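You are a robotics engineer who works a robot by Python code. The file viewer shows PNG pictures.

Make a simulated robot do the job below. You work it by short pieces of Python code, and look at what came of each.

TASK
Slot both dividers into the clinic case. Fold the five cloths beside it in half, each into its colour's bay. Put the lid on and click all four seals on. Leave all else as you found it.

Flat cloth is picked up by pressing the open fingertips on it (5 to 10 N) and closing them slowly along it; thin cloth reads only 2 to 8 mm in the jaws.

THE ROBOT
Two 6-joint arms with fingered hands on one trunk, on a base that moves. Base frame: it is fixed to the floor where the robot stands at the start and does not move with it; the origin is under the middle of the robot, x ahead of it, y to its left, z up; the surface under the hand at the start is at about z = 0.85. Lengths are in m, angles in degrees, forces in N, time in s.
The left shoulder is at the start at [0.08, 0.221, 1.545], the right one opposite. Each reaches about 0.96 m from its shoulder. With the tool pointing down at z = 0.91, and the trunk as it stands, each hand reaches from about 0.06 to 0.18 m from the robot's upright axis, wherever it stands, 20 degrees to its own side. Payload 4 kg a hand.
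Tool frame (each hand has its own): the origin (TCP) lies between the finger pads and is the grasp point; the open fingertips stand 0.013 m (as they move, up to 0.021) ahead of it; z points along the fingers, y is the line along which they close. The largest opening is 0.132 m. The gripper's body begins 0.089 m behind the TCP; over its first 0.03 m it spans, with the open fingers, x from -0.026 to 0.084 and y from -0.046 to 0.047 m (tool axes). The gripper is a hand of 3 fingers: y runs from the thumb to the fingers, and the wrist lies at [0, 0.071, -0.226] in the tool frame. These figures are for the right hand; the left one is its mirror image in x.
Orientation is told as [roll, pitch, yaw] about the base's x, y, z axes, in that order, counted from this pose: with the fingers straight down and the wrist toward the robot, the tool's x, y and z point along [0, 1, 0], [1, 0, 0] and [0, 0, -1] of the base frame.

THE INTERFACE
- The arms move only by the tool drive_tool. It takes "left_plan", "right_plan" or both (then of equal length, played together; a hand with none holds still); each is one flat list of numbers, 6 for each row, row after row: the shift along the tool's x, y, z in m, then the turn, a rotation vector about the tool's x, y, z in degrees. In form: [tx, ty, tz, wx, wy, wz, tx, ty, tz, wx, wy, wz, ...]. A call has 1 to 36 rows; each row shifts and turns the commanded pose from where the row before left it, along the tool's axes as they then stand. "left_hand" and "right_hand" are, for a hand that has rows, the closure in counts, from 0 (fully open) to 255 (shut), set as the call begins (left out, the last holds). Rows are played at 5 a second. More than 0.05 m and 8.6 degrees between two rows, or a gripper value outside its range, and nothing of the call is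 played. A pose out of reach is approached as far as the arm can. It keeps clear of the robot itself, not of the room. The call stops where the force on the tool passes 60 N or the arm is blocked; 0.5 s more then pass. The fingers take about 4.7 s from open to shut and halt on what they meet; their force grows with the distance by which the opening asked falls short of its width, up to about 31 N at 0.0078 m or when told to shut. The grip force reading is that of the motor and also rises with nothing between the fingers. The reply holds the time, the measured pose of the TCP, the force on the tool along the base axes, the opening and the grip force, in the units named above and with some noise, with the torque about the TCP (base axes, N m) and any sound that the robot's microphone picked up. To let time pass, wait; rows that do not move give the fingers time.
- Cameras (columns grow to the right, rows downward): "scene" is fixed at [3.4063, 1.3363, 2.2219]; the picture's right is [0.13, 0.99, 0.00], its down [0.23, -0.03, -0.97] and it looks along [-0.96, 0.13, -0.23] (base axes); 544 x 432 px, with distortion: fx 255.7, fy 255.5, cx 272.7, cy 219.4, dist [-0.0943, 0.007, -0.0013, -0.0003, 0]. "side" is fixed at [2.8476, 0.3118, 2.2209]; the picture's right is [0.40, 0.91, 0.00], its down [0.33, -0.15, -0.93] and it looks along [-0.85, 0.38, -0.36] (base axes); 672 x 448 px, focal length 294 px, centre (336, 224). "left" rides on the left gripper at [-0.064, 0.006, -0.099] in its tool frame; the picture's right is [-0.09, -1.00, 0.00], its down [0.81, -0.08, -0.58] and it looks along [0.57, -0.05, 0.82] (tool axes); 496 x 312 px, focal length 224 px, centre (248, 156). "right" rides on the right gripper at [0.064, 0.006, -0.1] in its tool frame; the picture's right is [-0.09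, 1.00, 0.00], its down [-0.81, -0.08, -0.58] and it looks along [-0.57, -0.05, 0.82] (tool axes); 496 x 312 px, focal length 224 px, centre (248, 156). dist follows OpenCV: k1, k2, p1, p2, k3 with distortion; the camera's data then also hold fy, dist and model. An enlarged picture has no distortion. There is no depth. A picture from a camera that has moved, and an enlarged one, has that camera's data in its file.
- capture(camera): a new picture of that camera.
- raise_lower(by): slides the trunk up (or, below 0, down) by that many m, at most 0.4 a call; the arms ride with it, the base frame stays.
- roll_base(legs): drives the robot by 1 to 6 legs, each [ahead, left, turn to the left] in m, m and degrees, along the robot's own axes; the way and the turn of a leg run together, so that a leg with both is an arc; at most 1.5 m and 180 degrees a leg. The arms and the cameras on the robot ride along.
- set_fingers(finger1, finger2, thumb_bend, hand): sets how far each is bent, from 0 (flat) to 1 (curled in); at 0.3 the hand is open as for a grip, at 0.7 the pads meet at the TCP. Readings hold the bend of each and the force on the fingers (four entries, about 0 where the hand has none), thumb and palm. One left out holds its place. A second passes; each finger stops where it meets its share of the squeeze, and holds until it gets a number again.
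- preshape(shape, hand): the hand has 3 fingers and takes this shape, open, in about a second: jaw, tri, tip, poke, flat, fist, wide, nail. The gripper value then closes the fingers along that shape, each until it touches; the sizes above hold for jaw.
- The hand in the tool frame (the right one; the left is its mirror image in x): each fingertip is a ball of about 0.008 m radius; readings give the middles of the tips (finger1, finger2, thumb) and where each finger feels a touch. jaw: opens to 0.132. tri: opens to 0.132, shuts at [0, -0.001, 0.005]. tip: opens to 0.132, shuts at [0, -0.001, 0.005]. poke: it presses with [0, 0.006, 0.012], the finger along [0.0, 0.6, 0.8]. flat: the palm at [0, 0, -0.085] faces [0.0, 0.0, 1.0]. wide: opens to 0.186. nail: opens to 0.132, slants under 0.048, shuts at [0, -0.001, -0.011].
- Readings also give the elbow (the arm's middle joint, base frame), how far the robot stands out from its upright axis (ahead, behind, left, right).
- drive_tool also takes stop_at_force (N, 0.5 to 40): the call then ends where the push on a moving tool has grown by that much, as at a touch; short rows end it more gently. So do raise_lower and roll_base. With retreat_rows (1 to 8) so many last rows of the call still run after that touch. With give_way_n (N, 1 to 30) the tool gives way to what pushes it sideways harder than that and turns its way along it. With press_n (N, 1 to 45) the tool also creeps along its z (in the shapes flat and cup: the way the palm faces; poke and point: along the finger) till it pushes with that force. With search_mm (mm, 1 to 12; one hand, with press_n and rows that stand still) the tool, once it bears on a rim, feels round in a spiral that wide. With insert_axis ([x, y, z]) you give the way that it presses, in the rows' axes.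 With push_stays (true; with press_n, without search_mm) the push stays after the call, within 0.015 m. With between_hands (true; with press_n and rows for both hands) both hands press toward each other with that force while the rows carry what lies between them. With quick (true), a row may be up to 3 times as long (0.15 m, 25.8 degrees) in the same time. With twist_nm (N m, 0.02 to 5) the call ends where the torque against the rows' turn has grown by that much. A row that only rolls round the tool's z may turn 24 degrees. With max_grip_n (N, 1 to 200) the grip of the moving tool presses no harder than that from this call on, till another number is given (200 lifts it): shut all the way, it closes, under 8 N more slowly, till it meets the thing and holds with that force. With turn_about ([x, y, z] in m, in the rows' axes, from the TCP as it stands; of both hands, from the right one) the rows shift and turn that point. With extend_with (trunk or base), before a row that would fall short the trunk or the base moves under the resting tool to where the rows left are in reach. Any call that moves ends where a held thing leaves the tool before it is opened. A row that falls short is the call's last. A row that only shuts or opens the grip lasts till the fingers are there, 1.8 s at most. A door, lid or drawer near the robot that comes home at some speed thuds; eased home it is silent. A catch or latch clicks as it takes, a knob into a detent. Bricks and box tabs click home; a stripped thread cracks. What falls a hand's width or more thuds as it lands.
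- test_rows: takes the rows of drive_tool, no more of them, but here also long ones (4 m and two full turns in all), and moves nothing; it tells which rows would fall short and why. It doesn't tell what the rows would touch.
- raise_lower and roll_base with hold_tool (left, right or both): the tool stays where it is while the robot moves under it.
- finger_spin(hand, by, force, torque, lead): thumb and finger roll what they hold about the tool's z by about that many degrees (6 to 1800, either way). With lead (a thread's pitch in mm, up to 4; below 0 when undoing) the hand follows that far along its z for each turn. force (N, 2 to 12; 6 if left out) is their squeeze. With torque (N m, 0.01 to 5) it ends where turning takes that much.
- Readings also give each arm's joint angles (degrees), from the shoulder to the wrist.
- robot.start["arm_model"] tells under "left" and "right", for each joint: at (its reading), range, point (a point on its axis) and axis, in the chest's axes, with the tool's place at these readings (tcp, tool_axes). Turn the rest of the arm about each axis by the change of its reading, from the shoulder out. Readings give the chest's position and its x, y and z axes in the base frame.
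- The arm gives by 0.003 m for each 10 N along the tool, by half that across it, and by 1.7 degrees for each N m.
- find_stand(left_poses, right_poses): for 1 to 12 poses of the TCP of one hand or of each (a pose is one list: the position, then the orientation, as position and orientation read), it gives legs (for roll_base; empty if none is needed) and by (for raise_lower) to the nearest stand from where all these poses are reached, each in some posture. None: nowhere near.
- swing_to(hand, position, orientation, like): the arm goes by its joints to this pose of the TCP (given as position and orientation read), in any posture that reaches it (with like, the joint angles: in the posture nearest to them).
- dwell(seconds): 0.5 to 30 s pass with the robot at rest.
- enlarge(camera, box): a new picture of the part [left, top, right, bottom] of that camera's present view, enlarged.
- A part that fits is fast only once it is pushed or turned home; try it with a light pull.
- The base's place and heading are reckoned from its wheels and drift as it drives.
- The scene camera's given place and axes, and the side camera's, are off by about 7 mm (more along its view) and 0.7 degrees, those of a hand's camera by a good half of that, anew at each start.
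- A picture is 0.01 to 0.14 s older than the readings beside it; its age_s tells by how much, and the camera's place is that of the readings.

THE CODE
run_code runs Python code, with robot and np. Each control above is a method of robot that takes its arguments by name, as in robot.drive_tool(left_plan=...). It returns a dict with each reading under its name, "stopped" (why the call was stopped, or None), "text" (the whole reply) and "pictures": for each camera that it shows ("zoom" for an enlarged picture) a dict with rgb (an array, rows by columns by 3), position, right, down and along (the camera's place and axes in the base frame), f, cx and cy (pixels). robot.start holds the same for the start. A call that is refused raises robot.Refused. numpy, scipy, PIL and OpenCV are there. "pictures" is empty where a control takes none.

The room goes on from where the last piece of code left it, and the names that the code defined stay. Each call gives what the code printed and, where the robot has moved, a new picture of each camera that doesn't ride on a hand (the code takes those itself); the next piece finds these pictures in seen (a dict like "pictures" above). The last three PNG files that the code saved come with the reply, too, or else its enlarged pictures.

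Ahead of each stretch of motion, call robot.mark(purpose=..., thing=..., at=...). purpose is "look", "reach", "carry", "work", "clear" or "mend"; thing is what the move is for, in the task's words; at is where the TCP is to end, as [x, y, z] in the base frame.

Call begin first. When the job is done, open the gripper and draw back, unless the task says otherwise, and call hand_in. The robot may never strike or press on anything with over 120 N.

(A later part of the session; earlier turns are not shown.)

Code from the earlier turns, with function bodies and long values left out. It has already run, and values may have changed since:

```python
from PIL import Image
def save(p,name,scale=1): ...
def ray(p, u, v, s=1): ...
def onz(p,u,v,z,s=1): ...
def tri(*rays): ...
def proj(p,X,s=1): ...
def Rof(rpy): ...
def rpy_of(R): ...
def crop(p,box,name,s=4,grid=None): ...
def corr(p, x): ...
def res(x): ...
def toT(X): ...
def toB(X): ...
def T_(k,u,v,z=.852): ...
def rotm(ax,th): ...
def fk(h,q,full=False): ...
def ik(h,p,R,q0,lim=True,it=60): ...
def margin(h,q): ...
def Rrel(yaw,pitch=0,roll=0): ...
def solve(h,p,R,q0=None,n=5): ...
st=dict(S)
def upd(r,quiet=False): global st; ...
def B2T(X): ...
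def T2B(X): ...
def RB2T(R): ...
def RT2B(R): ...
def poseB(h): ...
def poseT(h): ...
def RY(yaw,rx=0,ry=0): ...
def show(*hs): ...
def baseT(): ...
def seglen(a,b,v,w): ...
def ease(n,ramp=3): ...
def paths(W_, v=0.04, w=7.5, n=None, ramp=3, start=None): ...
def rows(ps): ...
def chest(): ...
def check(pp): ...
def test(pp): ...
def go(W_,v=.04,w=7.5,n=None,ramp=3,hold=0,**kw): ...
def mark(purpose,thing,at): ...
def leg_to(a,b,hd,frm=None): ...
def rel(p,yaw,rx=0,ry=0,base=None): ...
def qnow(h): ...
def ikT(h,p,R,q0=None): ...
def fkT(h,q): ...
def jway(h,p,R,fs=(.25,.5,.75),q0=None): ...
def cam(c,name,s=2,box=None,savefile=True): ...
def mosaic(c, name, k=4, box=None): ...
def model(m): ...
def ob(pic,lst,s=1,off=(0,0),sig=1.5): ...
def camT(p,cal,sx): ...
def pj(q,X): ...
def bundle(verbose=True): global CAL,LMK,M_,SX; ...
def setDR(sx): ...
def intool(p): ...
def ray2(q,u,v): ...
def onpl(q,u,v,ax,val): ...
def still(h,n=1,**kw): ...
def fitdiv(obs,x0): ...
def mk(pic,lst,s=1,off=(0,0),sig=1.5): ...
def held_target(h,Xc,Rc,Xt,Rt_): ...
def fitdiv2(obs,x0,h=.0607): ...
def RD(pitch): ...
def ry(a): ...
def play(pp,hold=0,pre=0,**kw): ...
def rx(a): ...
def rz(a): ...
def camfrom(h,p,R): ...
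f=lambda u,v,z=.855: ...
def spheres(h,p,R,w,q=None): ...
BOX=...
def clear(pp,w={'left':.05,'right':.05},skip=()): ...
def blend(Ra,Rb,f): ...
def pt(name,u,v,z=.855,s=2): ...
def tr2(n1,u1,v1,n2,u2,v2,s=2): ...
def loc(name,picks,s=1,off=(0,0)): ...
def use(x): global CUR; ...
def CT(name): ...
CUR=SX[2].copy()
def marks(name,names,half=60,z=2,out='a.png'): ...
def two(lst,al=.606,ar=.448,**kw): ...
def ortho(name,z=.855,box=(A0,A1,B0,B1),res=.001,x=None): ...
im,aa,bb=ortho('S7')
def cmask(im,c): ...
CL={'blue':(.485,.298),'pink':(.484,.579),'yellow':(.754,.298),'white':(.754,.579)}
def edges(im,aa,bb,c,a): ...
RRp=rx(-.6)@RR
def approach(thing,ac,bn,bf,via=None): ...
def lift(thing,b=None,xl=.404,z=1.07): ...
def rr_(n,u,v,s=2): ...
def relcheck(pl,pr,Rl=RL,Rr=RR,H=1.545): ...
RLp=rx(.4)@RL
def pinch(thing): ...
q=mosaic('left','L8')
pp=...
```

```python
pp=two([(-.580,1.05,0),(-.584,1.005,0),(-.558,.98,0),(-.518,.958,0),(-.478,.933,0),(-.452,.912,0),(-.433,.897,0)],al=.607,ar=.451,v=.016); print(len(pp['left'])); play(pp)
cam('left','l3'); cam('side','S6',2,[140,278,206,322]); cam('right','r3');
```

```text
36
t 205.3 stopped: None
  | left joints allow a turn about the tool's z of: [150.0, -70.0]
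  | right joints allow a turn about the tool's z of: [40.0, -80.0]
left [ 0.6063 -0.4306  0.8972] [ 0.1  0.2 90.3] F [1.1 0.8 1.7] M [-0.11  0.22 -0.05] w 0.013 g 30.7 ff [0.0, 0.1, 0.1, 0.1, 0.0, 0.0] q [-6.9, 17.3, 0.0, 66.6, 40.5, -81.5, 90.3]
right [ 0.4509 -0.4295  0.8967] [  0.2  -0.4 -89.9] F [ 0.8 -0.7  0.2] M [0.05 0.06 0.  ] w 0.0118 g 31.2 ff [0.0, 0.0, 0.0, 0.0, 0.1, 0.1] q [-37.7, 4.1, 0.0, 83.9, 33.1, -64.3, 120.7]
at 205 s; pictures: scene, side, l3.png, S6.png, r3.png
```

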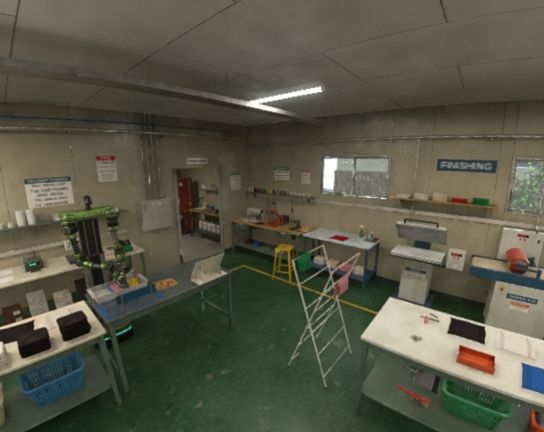

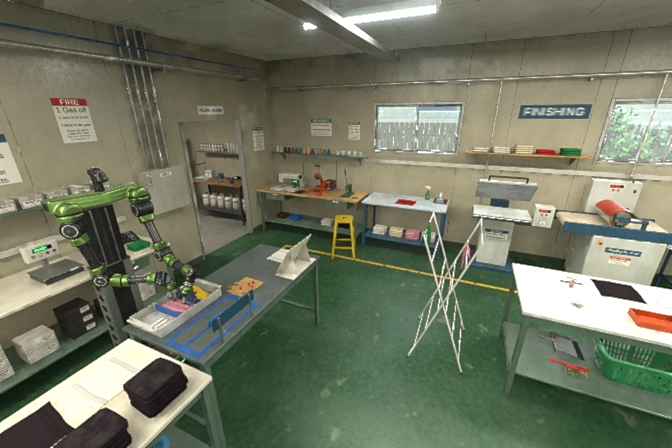

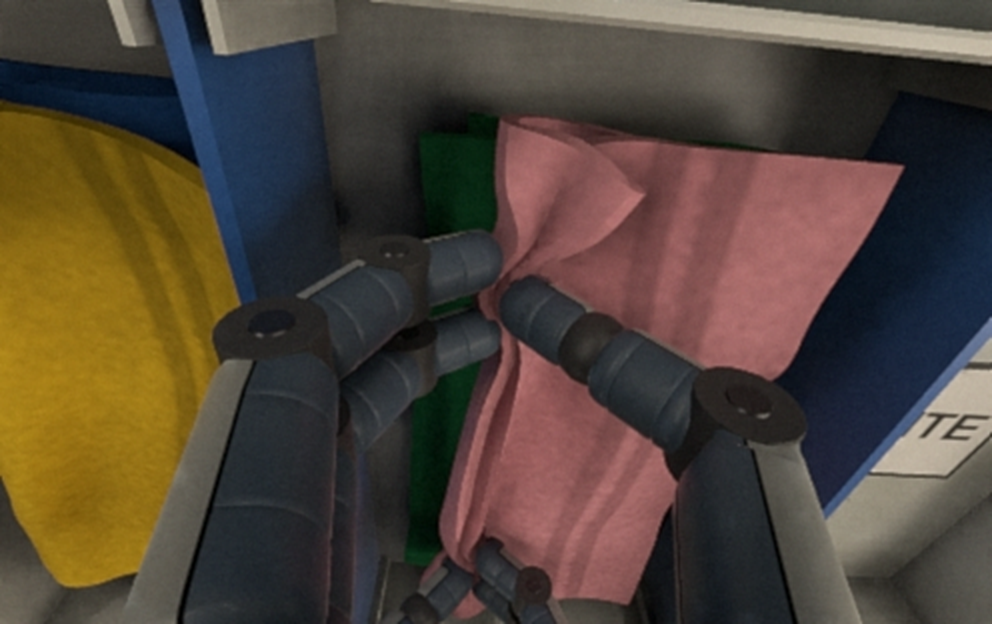

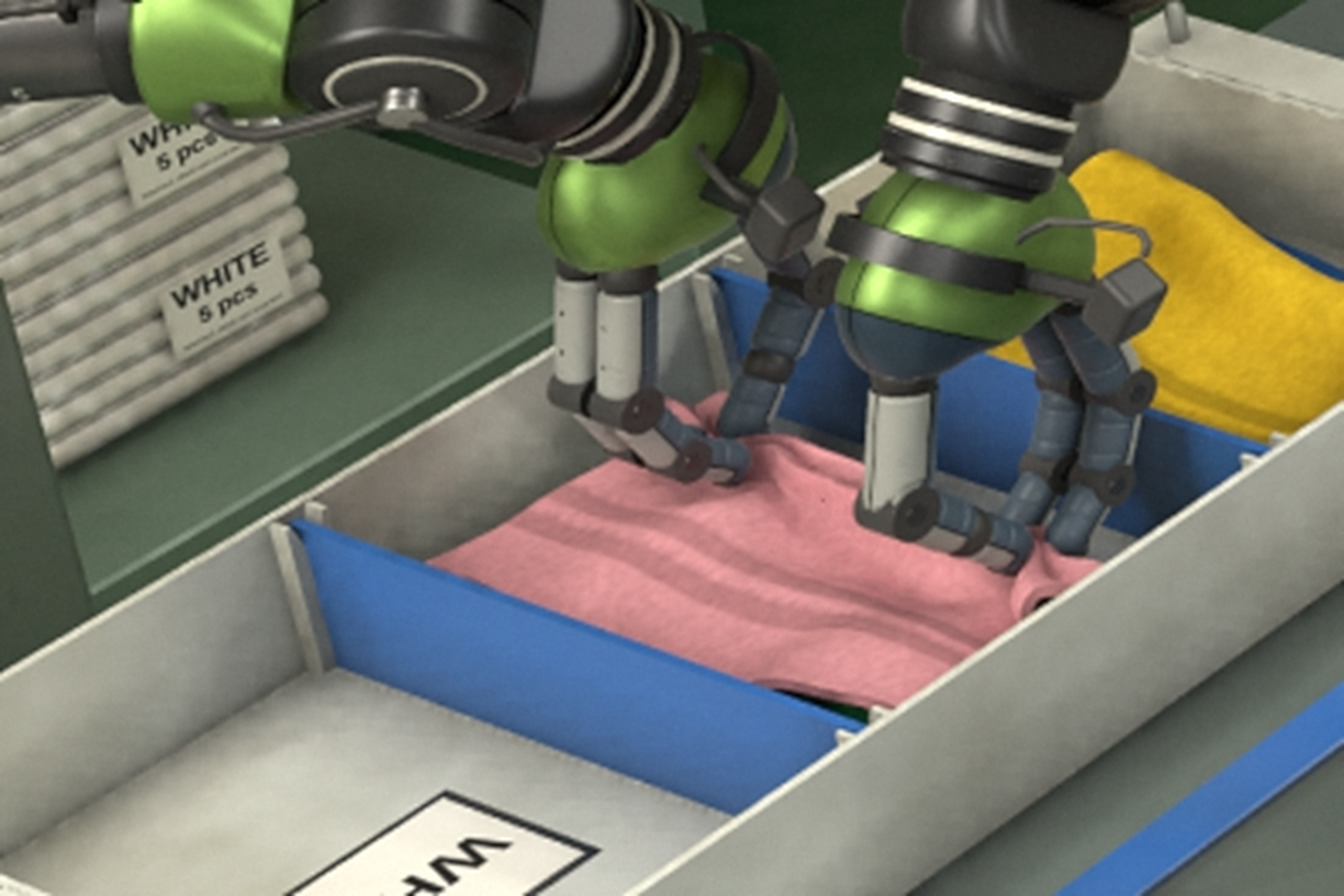

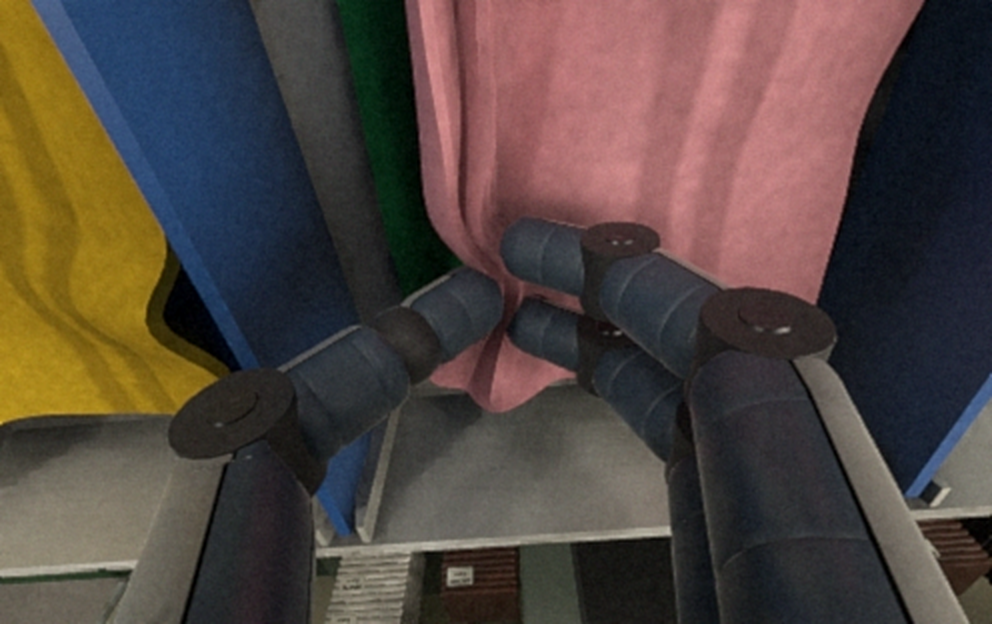

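```python
mark('clear','pink cloth',[.451,-.415,.975])
pp=two([(-.431,.896,0)],al=.6063,ar=.451,n=3,ramp=1); play(pp,hold=1,left_hand=210,right_hand=210)
pp=two([(-.421,.905,0),(-.412,.925,0),(-.412,.975,0)],al=.6063,ar=.451,v=.014); play(pp)
cam('left','l3'); cam('side','S6',2,[140,278,206,322]); cam('right','r3');
```

```text
t 206.9 stopped: None
  | left joints allow a turn about the tool's z of: [150.0, -70.0]
  | right joints allow a turn about the tool's z of: [40.0, -80.0]
left [ 0.6066 -0.4307  0.8957] [-0.3 -0.1 89.8] F [1.4 1.2 1.4] M [-0.17  0.23 -0.04] w 0.0225 g 0.1 ff [0.0, 0.0, 0.1, 0.0, 0.0, 0.1] q [-7.1, 17.3, 0.0, 66.3, 40.2, -81.4, 89.8]
right [ 0.451  -0.4297  0.896 ] [ -0.2   0.  -89.8] F [ 0.3 -0.1  0.7] M [0.02 0.02 0.01] w 0.0225 g 0.1 ff [0.0, 0.1, 0.0, 0.0, 0.0, 0.0] q [-37.4, 4.1, 0.0, 83.6, 33.8, -64.4, 120.3]
t 209.4 stopped: None
  | left joints allow a turn about the tool's z of: [40.0, -70.0]
  | right joints allow a turn about the tool's z of: [30.0, -70.0]
left [ 0.6067 -0.4123  0.9746] [ 0.2  0.2 89.8] F [1.4 1.  1. ] M [-0.16  0.22 -0.06] w 0.0225 g 0.0 ff [0.0, 0.1, 0.1, 0.0, 0.0, 0.0] q [-4.8, 15.9, 0.0, 81.5, 40.2, -93.7, 97.1]
right [ 0.4514 -0.4125  0.9749] [  0.    0.1 -90.2] F [ 0.3 -0.5 -0.4] M [0.1  0.05 0.  ] w 0.0225 g 0.0 ff [0.0, 0.0, 0.1, 0.0, 0.0, 0.0] q [-39.2, 5.2, 0.0, 95.5, 30.4, -74.0, 129.4]
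at 209 s; pictures: scene, side, l3.png, S6.png, r3.png
```

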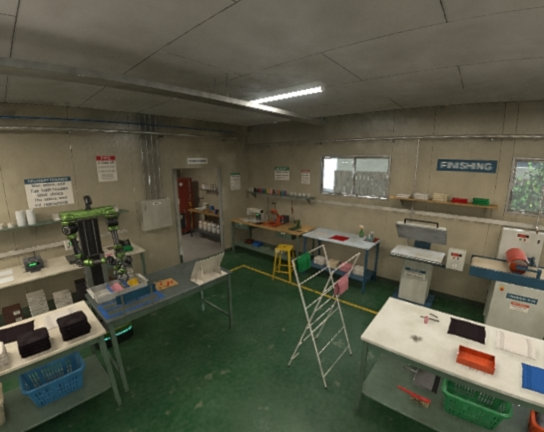

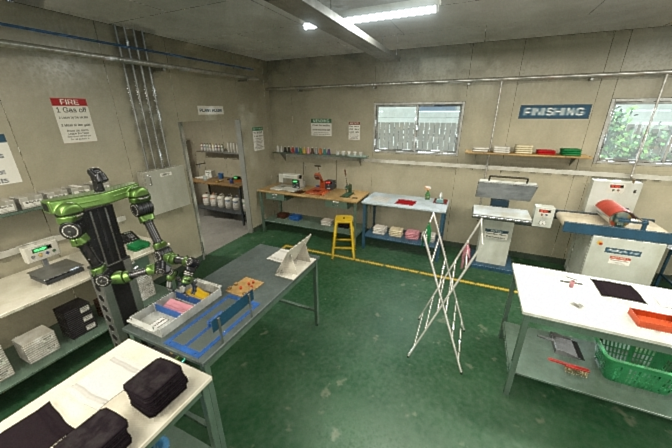

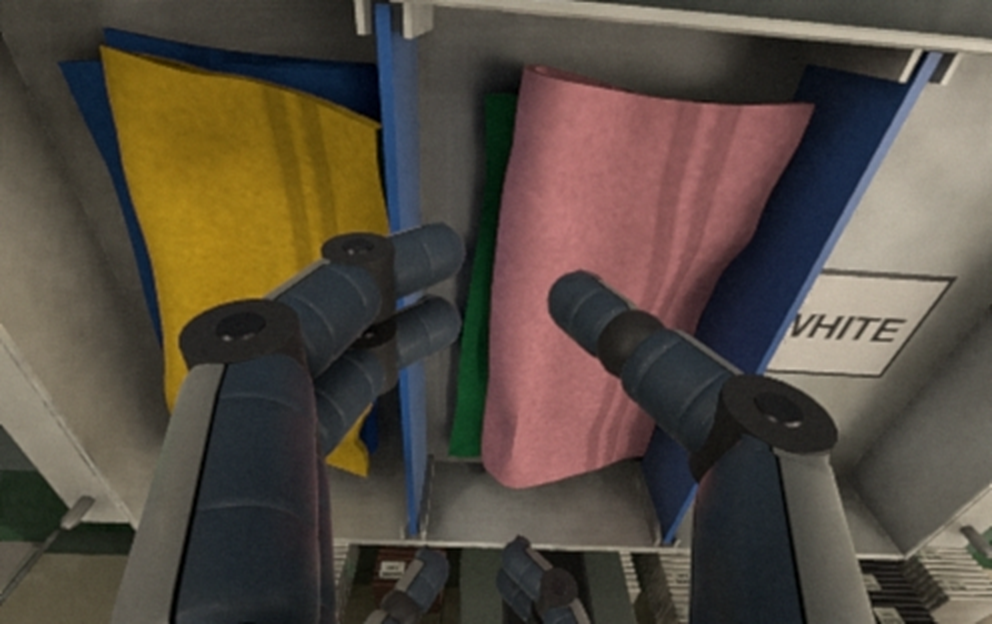

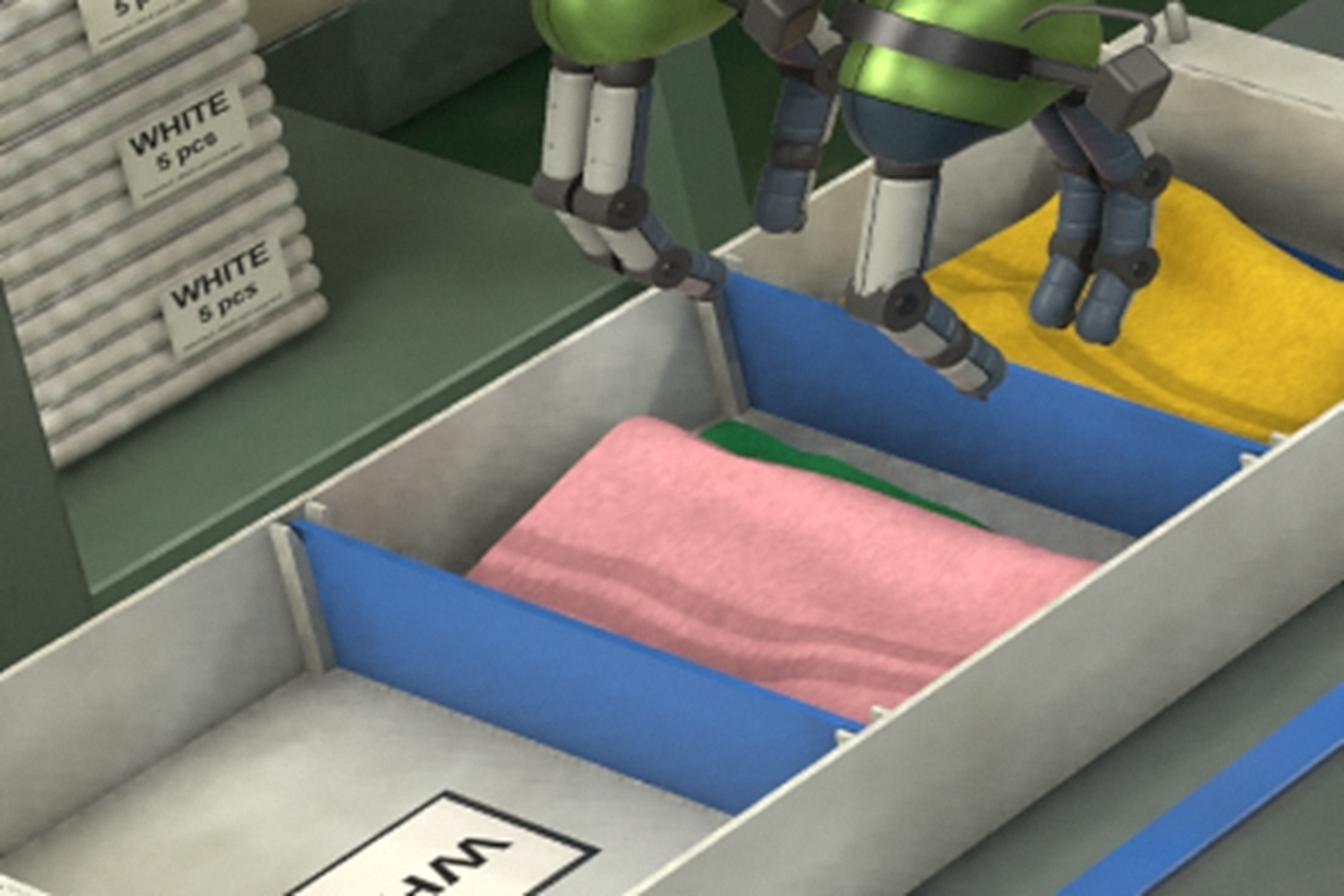

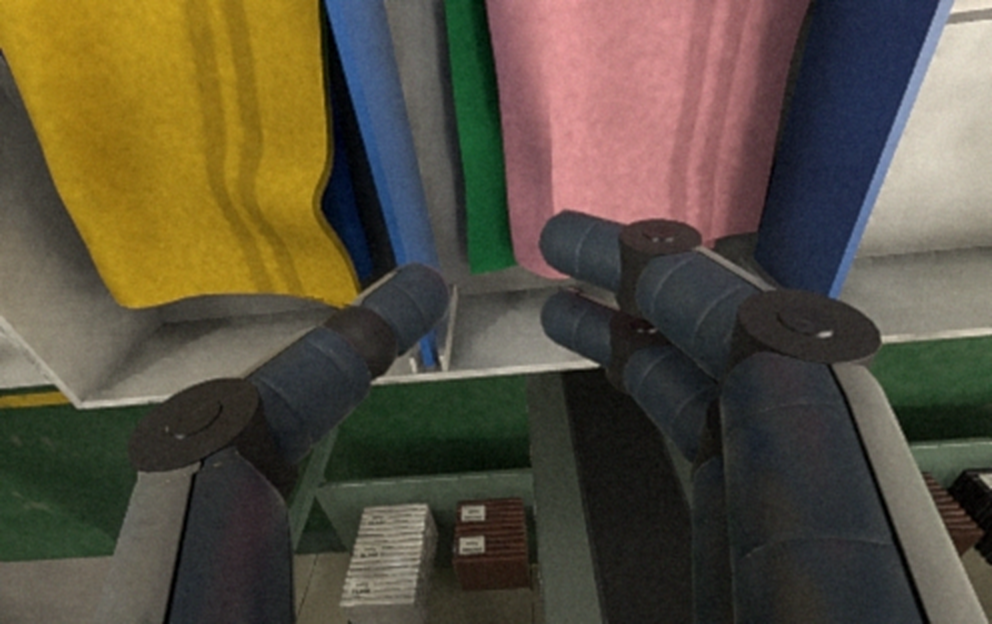

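```python
print('near loop',tri(rr_('S6',636,417),rr_('l3',515,488)))
print('far',pt('l3',527,68,.875),pt('l3',815,104,.875),'mid',pt('l3',495,250,.875),pt('l3',737,250,.875),'near',pt('l3',483,462,.88),pt('l3',645,455,.872))
cam('scene','C6',2,[102,272,138,301]); q=mosaic('left','L9',k=6,box=(230,0,478,156)); save(q,'b.png',.8)
```

```text
near loop (array([ 0.4138, -0.4399,  0.8989]), [0.0012, 0.0012])
far [ 0.6534 -0.4192] [ 0.6503 -0.5399] mid [ 0.5727 -0.4134] [ 0.5824 -0.534 ] near [ 0.4119 -0.4186] [ 0.4174 -0.5342]
at 209 s; pictures: C6.png, b.png
```

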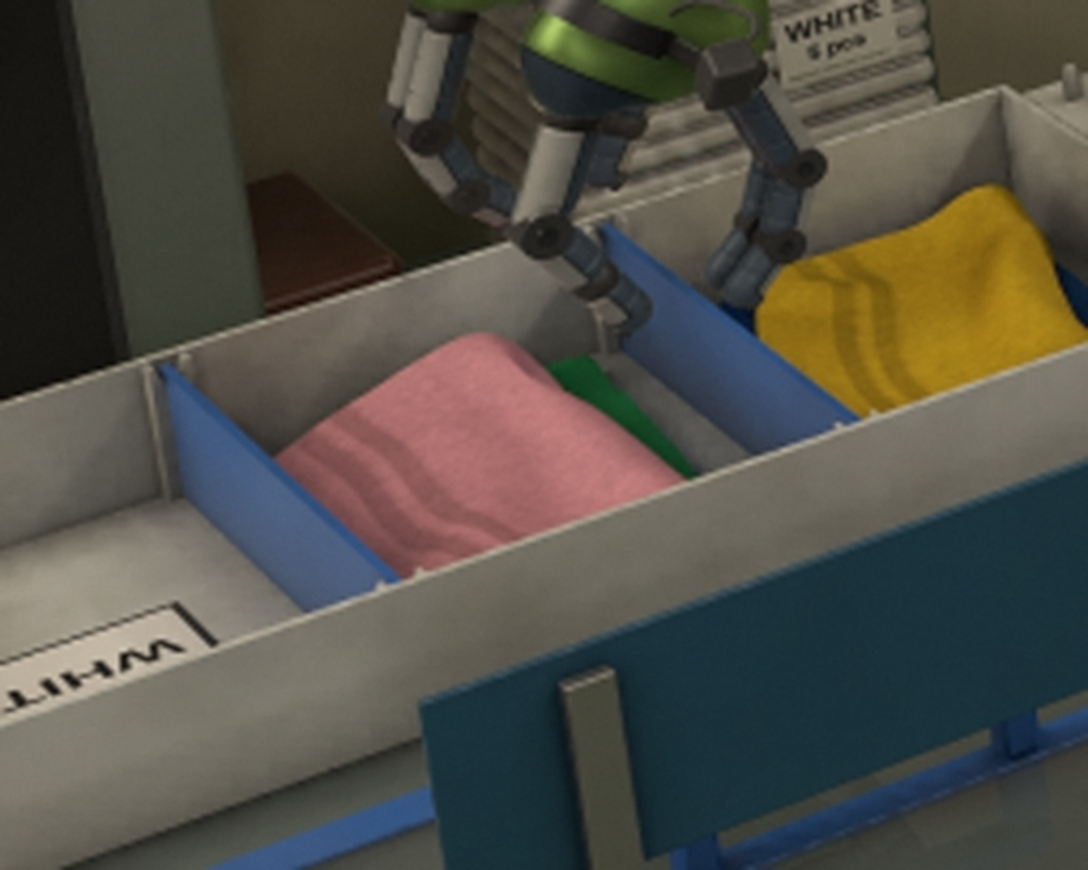

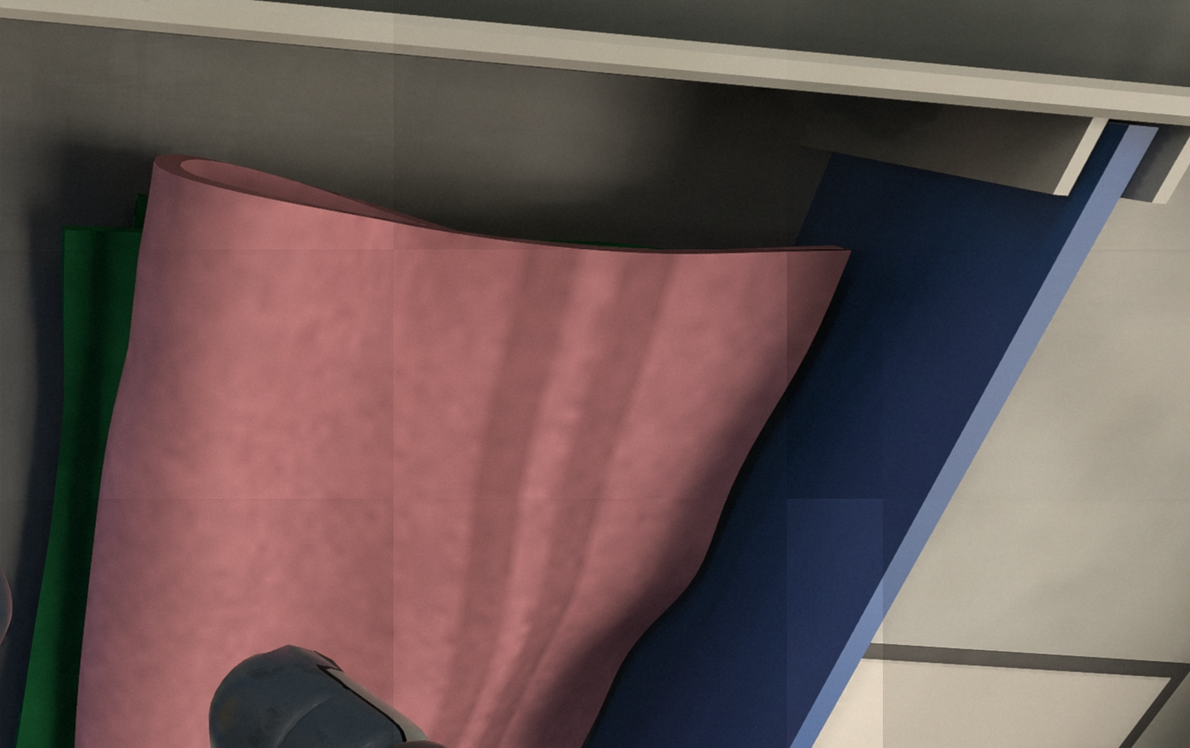

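```python
import inspect
print(BOX); print(CL); print({k:np.round(v,4).tolist() for k,v in LMK.items()})
print(baseT(), CUR)
cam('side','S0',2); cam('left','l0',2); cam('right','r0',2)
```

```text
{'case': ([0.374, -0.752, 0.85], [0.678, -0.17, 0.935]), 'sign': ([1.06, -0.65, 0.85], [1.095, -0.26, 1.056]), 'table': ([0.345, -0.77, 0.75], [1.1, 0.715, 0.851]), 'rack': ([0.675, -0.15, 0.85], [0.885, 0.085, 0.885]), 'handle': ([0.87, -0.535, 0.85], [0.892, -0.385, 0.9])}
{'blue': (0.485, 0.298), 'pink': (0.484, 0.579), 'yellow': (0.754, 0.298), 'white': (0.754, 0.579)}
{'ctLN': [0.3731, -0.2012, 0.9172], 'cbLN': [0.3731, -0.2012, 0.851], 'ciLN': [0.3765, -0.2045, 0.9172], 'pinLN': [0.4148, -0.1857, 0.9342], 'pbLN': [0.4148, -0.1857, 0.9161], 'flLN': [0.3901, -0.1704, 0.9161], 'slotLN': [0.3772, -0.375, 0.9172], 'holeLN': [0.7701, -0.185, 0.854], 'lidLN': [0.7287, -0.1696, 0.854], 'ctLF': [0.6767, -0.1999, 0.9172], 'cbLF': [0.6767, -0.1999, 0.851], 'ciLF': [0.6734, -0.2033, 0.9172], 'pinLF': [0.6349, -0.1848, 0.9342], 'pbLF': [0.6349, -0.1848, 0.9161], 'flLF': [0.6595, -0.1693, 0.9161], 'slotLF': [0.6741, -0.3738, 0.9172], 'holeLF': [0.9902, -0.1845, 0.854], 'lidLF': [1.0316, -0.1689, 0.854], 'ctRN': [0.3753, -0.7217, 0.9172], 'cbRN': [0.3753, -0.7217, 0.851], 'ciRN': [0.3787, -0.7183, 0.9172], 'pinRN': [0.4171, -0.7368, 0.9342], 'pbRN': [0.4171, -0.7368, 0.9161], 'flRN': [0.3926, -0.7523, 0.9161], 'slotRN': [0.378, -0.5478, 0.9172], 'holeRN': [0.7715, -0.7361, 0.854], 'lidRN': [0.7301, -0.7517, 0.854], 'ctRF': [0.6789, -0.7204, 0.9172], 'cbRF': [0.6789, -0.7204, 0.851], 'ciRF': [0.6755, -0.7171, 0.9172], 'pinRF': [0.6372, -0.7359, 0.9342], 'pbRF': [0.6372, -0.7359, 0.9161], 'flRF': [0.6619, -0.7512, 0.9161], 'slotRF': [0.6748, -0.5466, 0.9172], 'holeRF': [0.9915, -0.7356,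 0.854], 'lidRF': [1.033, -0.751, 0.854], 'd1N': [0.6219, -0.1158, 0.9194], 'd1F': [0.9133, -0.1316, 0.9194], 'd2N': [0.6257, -0.0457, 0.9194], 'd2F': [0.9171, -0.0621, 0.9194]}
[ 0.051  -0.5369  1.4692] [-0.011   0.007  -0.9308]
at 209 s; pictures: S0.png, l0.png, r0.png
```

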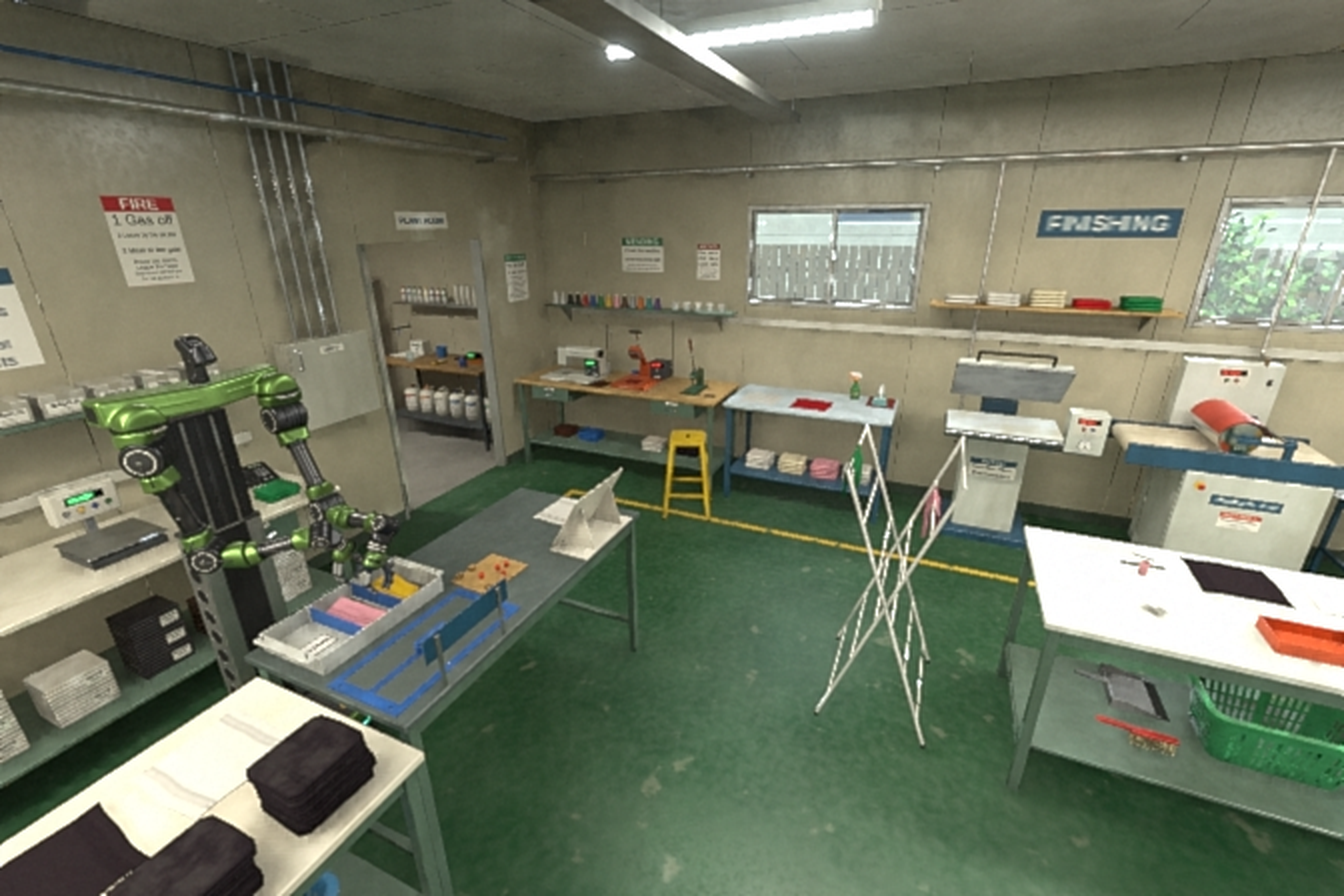

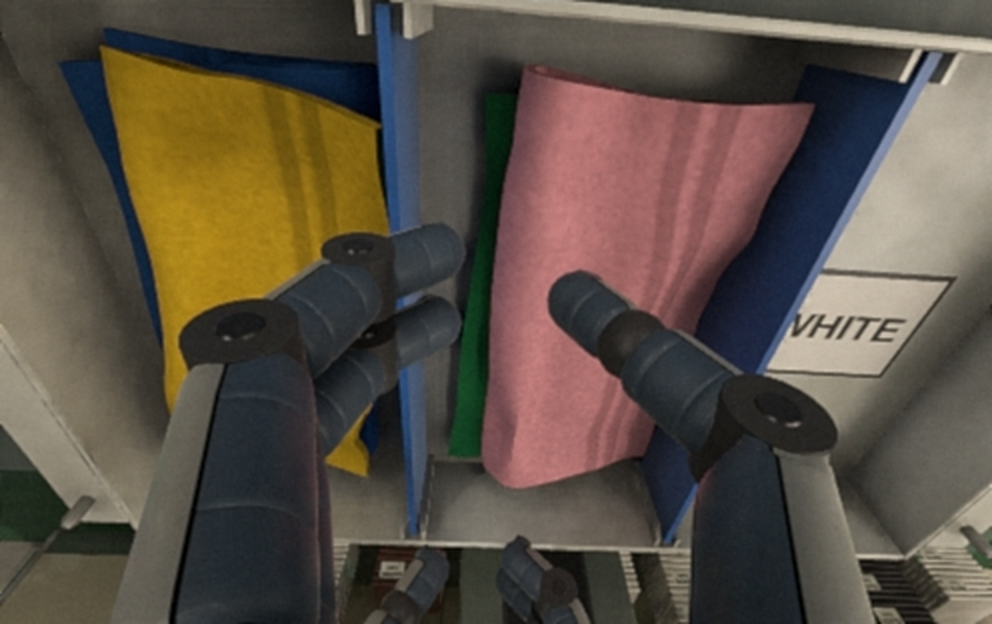

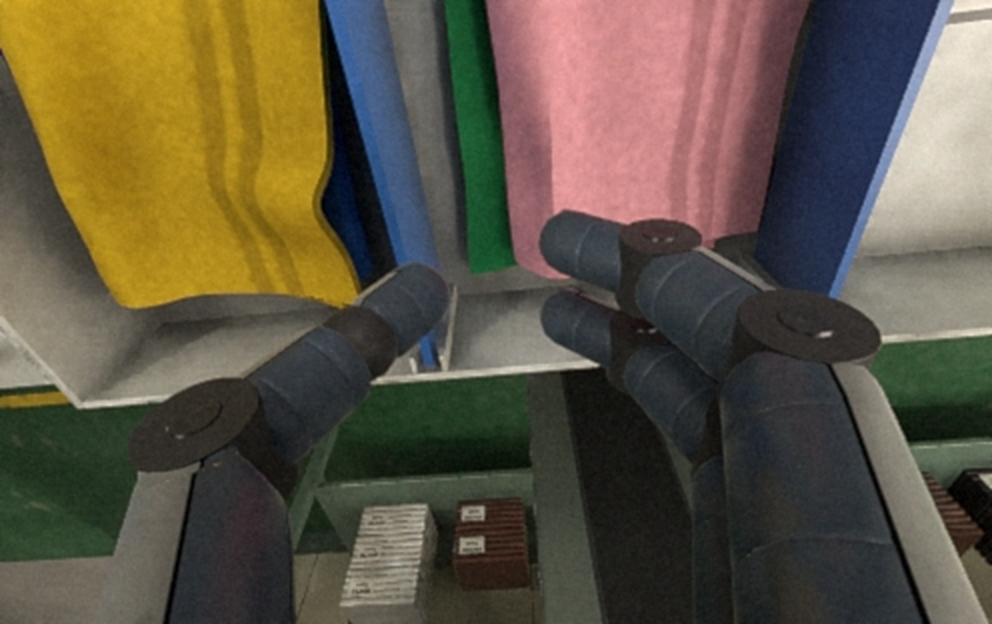

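```python
im2,_,_=ortho('l3')
for a in(.65,.673,.75,.831,.86): print(a,edges(im2,aa,bb,'white',a))
for ba,bb_ in((.27,.34),(.25,.345),(.22,.345),(.28,.35)):
    for z in(.87,.98):
        relcheck([.831-ba,.570-bb_,z],[.673-ba,.577-bb_,z])
print({k:v for k,v in st.items() if 'stand' in k})
Image.fromarray(im2).save('o.png')
```

```text
0.65 None
0.673 None
0.75 None
0.831 None
0.86 None
[0.5609999999999999, 0.22999999999999993, 0.87] [0.403, 0.23699999999999993, 0.87] {'left': (array([  9.,  21.,  57.,  39., -86.,  75.]), 29, np.float64(0.0)), 'right': (array([-50.,  24.,  52.,  34., -48., 123.]), 49, np.float64(0.0001))} gap 0.016
[0.5609999999999999, 0.22999999999999993, 0.98] [0.403, 0.23699999999999993, 0.98] {'left': (array([   9.,   17.,   80.,   40., -102.,   88.]), 13, np.float64(0.0)), 'right': (array([-50.,  20.,  76.,  27., -66., 135.]), 37, np.float64(0.0))} gap 0.001
[0.581, 0.22499999999999998, 0.87] [0.42300000000000004, 0.23199999999999998, 0.87] {'left': (array([  8.,  25.,  50.,  40., -84.,  74.]), 31, np.float64(0.0001)), 'right': (array([-48.,  26.,  48.,  36., -48., 120.]), 46, np.float64(0.0001))} gap 0.020
[0.581, 0.22499999999999998, 0.98] [0.42300000000000004, 0.23199999999999998, 0.98] {'left': (array([   8.,   21.,   75.,   40., -100.,   87.]), 15, np.float64(0.0)), 'right': (array([-48.,  21.,  74.,  28., -66., 133.]), 39, np.float64(0.0))} gap 0.004
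[0.611, 0.22499999999999998, 0.87] [0.45300000000000007, 0.23199999999999998, 0.87] {'left': (array([  8.,  33.,  37.,  40., -79.,  71.]), 35, np.float64(0.0)), 'right': (array([-45.,  31.,  39.,  39., -47., 114.]), 37, np.float64(0.0))} gap 0.028
[0.611, 0.22499999999999998, 0.98] [0.45300000000000007, 0.23199999999999998, 0.98] {'left': (array([  8.,  26.,  67.,  40., -97.,  86.]), 18, np.float64(0.0)), 'right': (array([-45.,  25.,  68.,  30., -66., 130.]), 42, np.float64(0.0))} gap 0.006
[0.5509999999999999, 0.21999999999999997, 0.87] [0.393, 0.22699999999999998, 0.87] {'left': (array([  8.,  18.,  60.,  40., -86.,  76.]), 29, np.float64(0.0)), 'right': (array([-50.,  21.,  56.,  33., -50., 124.]), 48, np.float64(0.0001))} gap 0.016
[0.5509999999999999, 0.21999999999999997, 0.98] [0.393, 0.22699999999999998, 0.98] {'left': (array([   8.,   16.,   82.,   40., -102.,   89.]), 13, np.float64(0.0)), 'right': (array([-50.,  18.,  80.,  27., -67., 136.]), 36, np.float64(0.0))} gap 0.005
{'stands out': [0.65, 0.29, 0.3, 0.32]}
at 209 s; pictures: o.png
```

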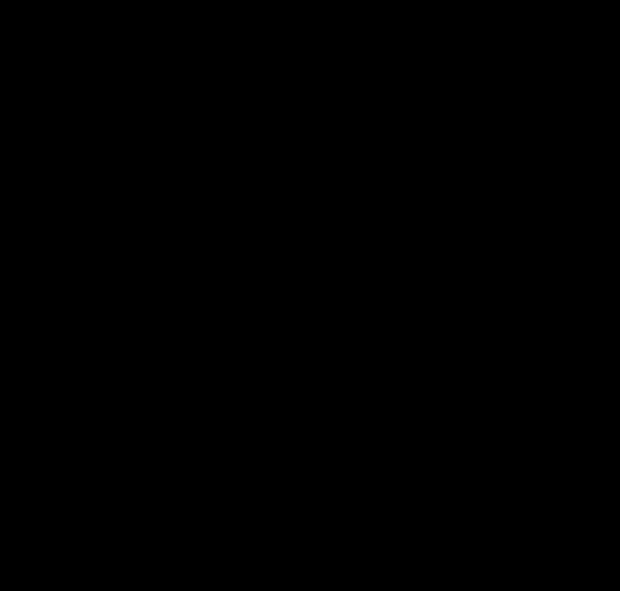

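```python
mark('reach','white cloth',[.64,.46,.975])
c=baseT(); l1=leg_to(.065,-.33,0.5); l2=leg_to(.245,.335,0,frm=np.array([.065,-.33,.5]))
print(l1,l2)
upd(robot.roll_base(legs=[l1,l2])); print(baseT()); show()
cam('left','l3'); cam('right','r3')
```

```text
[0.017516808285886178, 0.20663676169511025, -0.9692391579648145] [0.18290046756466646, 0.6642103816107428, -0.5]
t 214.8 stopped: None
[0.2298 0.3211 1.2692]
left [0.7893 0.4408 0.9749] [ 0.1 -0.1 89.8] F [1.5 1.1 1.1] M [-0.18  0.24 -0.05] w 0.0225 g 0.1 ff [0.1, 0.0, 0.0, 0.0, 0.1, 0.1] q [-5.0, 15.8, 0.0, 81.7, 39.9, -93.4, 97.6]
right [0.6341 0.4424 0.9752] [  0.    0.2 -90.7] F [ 0.5  0.4 -0.4] M [-0.05  0.07  0.01] w 0.0225 g 0.0 ff [0.1, 0.0, 0.1, 0.0, 0.1, 0.0] q [-39.2, 5.2, 0.0, 95.5, 30.4, -74.0, 129.5]
at 215 s; pictures: scene, side, l3.png, r3.png
```

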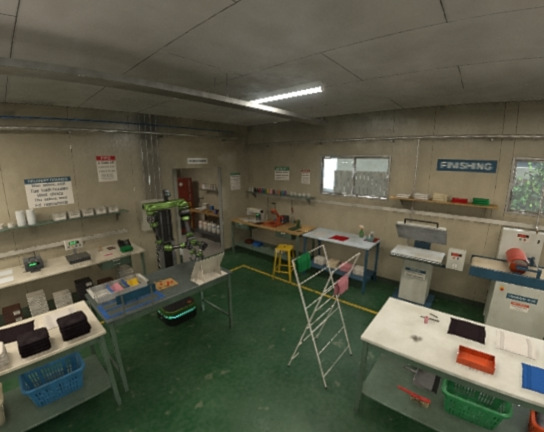

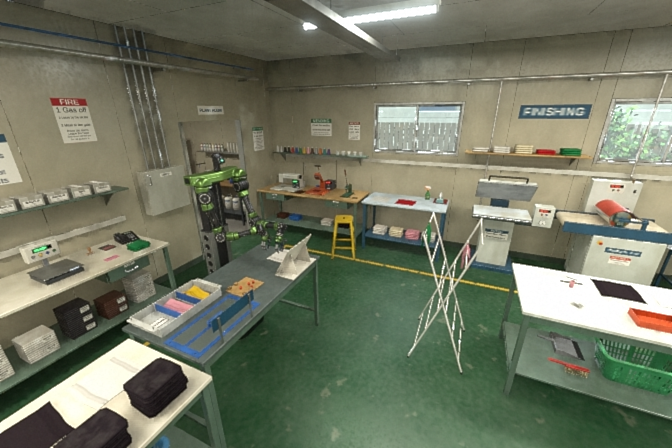

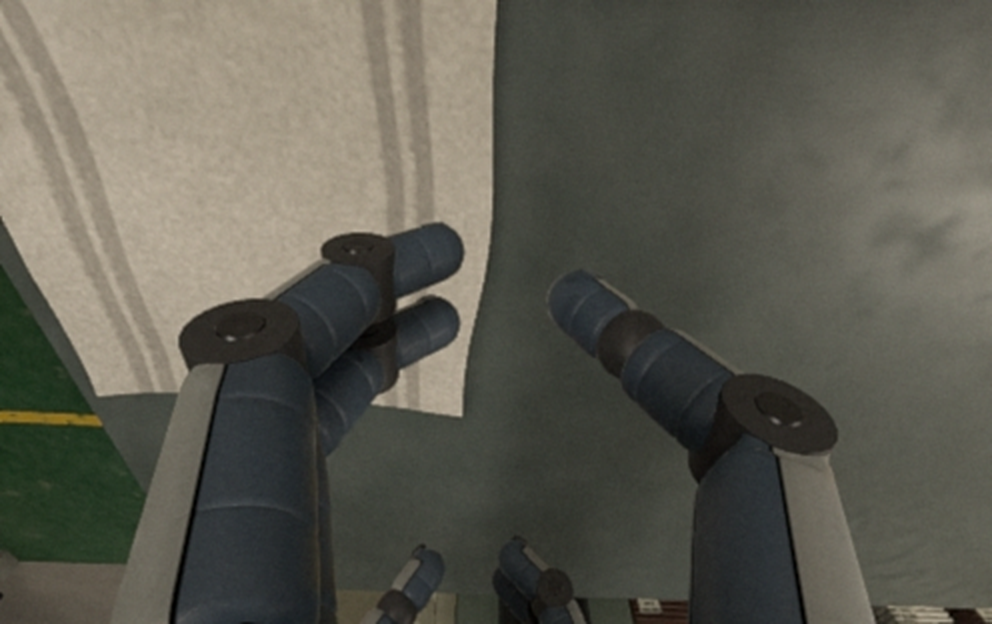

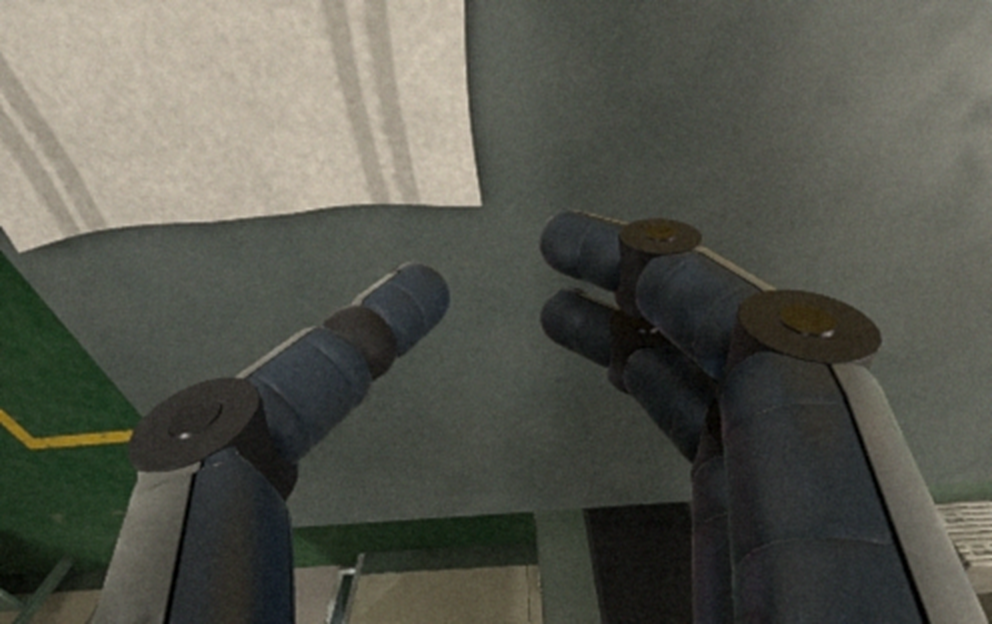

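```python
im2,aa,bb=ortho('l3'); im3,_,_=ortho('r3')
for a in(.64,.655,.673,.70,.75,.79,.81,.831): print(a,edges(im2,aa,bb,'white',a),edges(im3,aa,bb,'white',a))
print('corners l',pt('l3',97,396),pt('l3',462,416),'r',pt('r3',18,252),pt('r3',481,206))
print('right edge l',pt('l3',496,2),pt('l3',492,200),'left edge',pt('l3',0,215))
print('table edge',pt('r3',300,526,.851),pt('r3',680,502,.851),pt('r3',10,262,.851),pt('r3',130,410,.851))
Image.fromarray(np.hstack([im2,im3])).save('o.png')
```

```text
0.64 (np.float64(0.697), np.float64(0.45499999999999974)) (np.float64(0.693), np.float64(0.45299999999999974))
0.655 (np.float64(0.696), np.float64(0.45399999999999974)) (np.float64(0.6809999999999999), np.float64(0.45299999999999974))
0.673 (np.float64(0.696), np.float64(0.45299999999999974)) (np.float64(0.6609999999999999), np.float64(0.45199999999999974))
0.7 (np.float64(0.697), np.float64(0.44999999999999973)) (np.float64(0.6449999999999999), np.float64(0.47599999999999976))
0.75 (np.float64(0.692), np.float64(0.44499999999999973)) None
0.79 (np.float64(0.6709999999999999), np.float64(0.45299999999999974)) None
0.81 (np.float64(0.6499999999999999), np.float64(0.6049999999999999)) None
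0.831 (np.float64(0.6499999999999999), np.float64(0.6199999999999999)) None
corners l [0.6117 0.7024] [0.6119 0.452 ] r [0.6118 0.7067] [0.6124 0.452 ]
right edge l [0.8563 0.4484] [0.7733 0.4434] left edge [0.7441 0.6972]
table edge [0.3243 0.6543] [0.3325 0.3169] [0.6048 0.7208] [0.4839 0.7222]
at 215 s; pictures: o.png
```

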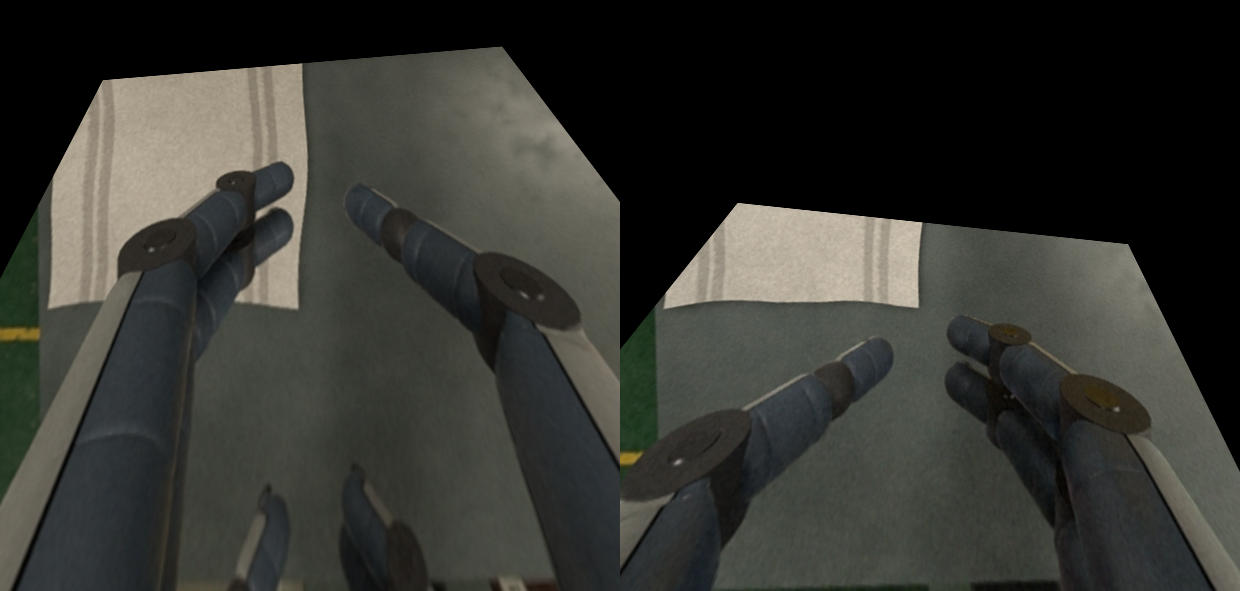

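```python
gl=np.array([.740+.079,.571,.8705]); gr=np.array([.740-.079,.575,.8705])
pl,_=poseT('left'); pr,_=poseT('right')
pp=paths({'left':[(gl+[0,0,.04]+(pl-gl)*[.15,.15,0],RLp),(gl,RLp)],'right':[(gr+[0,0,.04]+(pr-gr)*[.15,.15,0],RRp),(gr,RRp)]},v=.022); check(pp); clear(pp,skip=('table',))
r=robot.test_rows(left_plan=rows(pp['left']),right_plan=rows(pp['right'])); print(r['text'])
```

```text
left 10 rows; min margin 20.9 at 2 max err 0.0002 max dq 6 end q [ 10.  28.  46.  39. -84.  71.]
right 10 rows; min margin 39.3 at 9 max err 0.0001 max dq 8 end q [-48.  30.  41.  36. -46. 120.]
{('left', 'card'): (0.045, 10), 'arms': (0.011, 7)}
every row is in reach
left fingertips at the last pose, as now bent (base frame): [[0.232, 0.991, 0.864], [0.214, 0.975, 0.865], [0.251, 0.952, 0.866]]
right fingertips at the last pose, as now bent (base frame): [[0.139, 0.858, 0.865], [0.121, 0.842, 0.864], [0.103, 0.88, 0.866]]
at 215 s; pictures: scene, side
```

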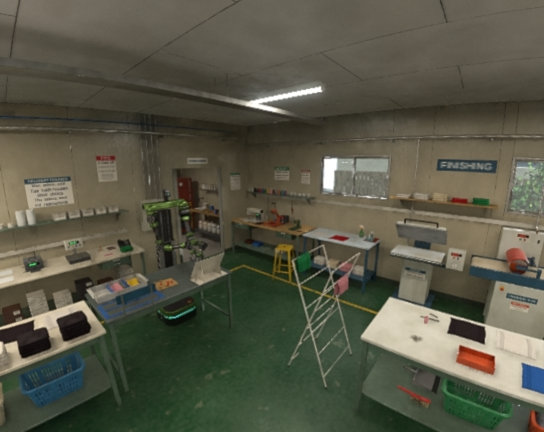

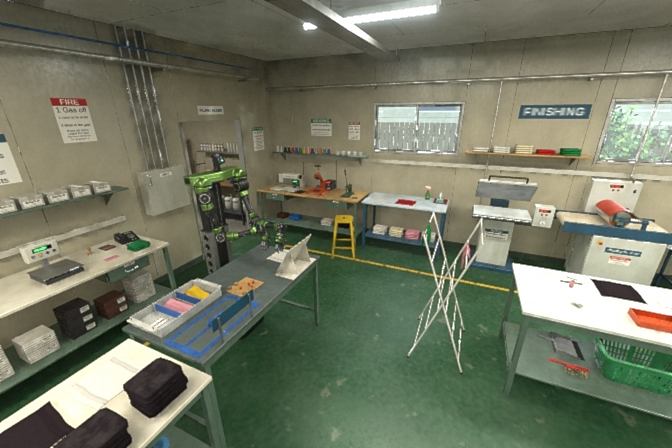

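```python
mark('reach','white cloth',gr)
r=play(pp,left_hand=152,right_hand=152)
if r['stopped'] is None:
    pinch('white cloth')
cam('left','l4'); cam('right','r4'); cam('side','S1',1,box=[240,220,330,280])
```

```text
t 217.5 stopped: None
  | left joints allow a turn about the tool's z of: [40.0, -50.0]
  | right joints allow a turn about the tool's z of: [30.0, -30.0]
left [0.8198 0.5729 0.8698] [ 0.  -0.1 89.8] F [1.3 0.7 1.3] M [-0.1   0.2  -0.03] w 0.0522 g 0.0 ff [0.1, 0.0, 0.0, 0.0, 0.0, 0.1] q [9.7, 26.3, 0.0, 48.1, 39.2, -84.7, 71.6]
right [0.6612 0.5773 0.8698] [  0.   -0.7 -90.2] F [ 0.2 -0.6  0. ] M [0.08 0.01 0.02] w 0.0525 g 0.0 ff [0.0, 0.1, 0.1, 0.0, 0.0, 0.0] q [-48.6, 29.1, 0.0, 43.6, 34.6, -46.0, 121.2]
t 219.8 stopped: None
  | left joints allow a turn about the tool's z of: [30.0, -50.0]
  | right joints allow a turn about the tool's z of: [30.0, -20.0]
left [0.8197 0.5724 0.8663] [ 0.  -0.3 89.9] F [-1.6  1.   9. ] M [-0.07  0.19 -0.01] w 0.0535 g 0.0 ff [0.1, 0.0, 0.0, 0.0, 0.0, 0.0] q [9.6, 27.1, 0.0, 45.9, 39.1, -83.6, 71.1]
right [0.6611 0.5771 0.8661] [  0.   -0.7 -90.2] F [-0.6 -2.4  8.2] M [-0.11  0.02  0.  ] w 0.053 g 0.1 ff [0.1, 0.0, 0.1, 0.1, 0.0, 0.1] q [-48.5, 30.0, 0.0, 41.1, 35.4, -44.9, 120.0]
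t 224.8 stopped: None
  | left joints allow a turn about the tool's z of: [30.0, -50.0]
  | right joints allow a turn about the tool's z of: [30.0, -20.0]
left [0.8195 0.5729 0.8644] [ 0.1 -0.3 89.9] F [-0.5  2.4  8.7] M [-0.08  0.24 -0.02] w 0.0143 g 31.1 ff [0.0, 0.0, 0.1, 0.0, 0.1, 0.0] q [9.6, 27.4, 0.0, 45.2, 39.1, -83.3, 70.7]
right [0.6619 0.5767 0.8649] [  0.2  -0.7 -90.2] F [-0.1 -3.2  8.7] M [-0.09  0.01 -0.02] w 0.0155 g 31.4 ff [0.0, 0.1, 0.0, 0.0, 0.1, 0.0] q [-48.5, 30.2, 0.0, 40.6, 35.5, -44.5, 119.8]
at 225 s; pictures: scene, side, l4.png, r4.png, S1.png
```

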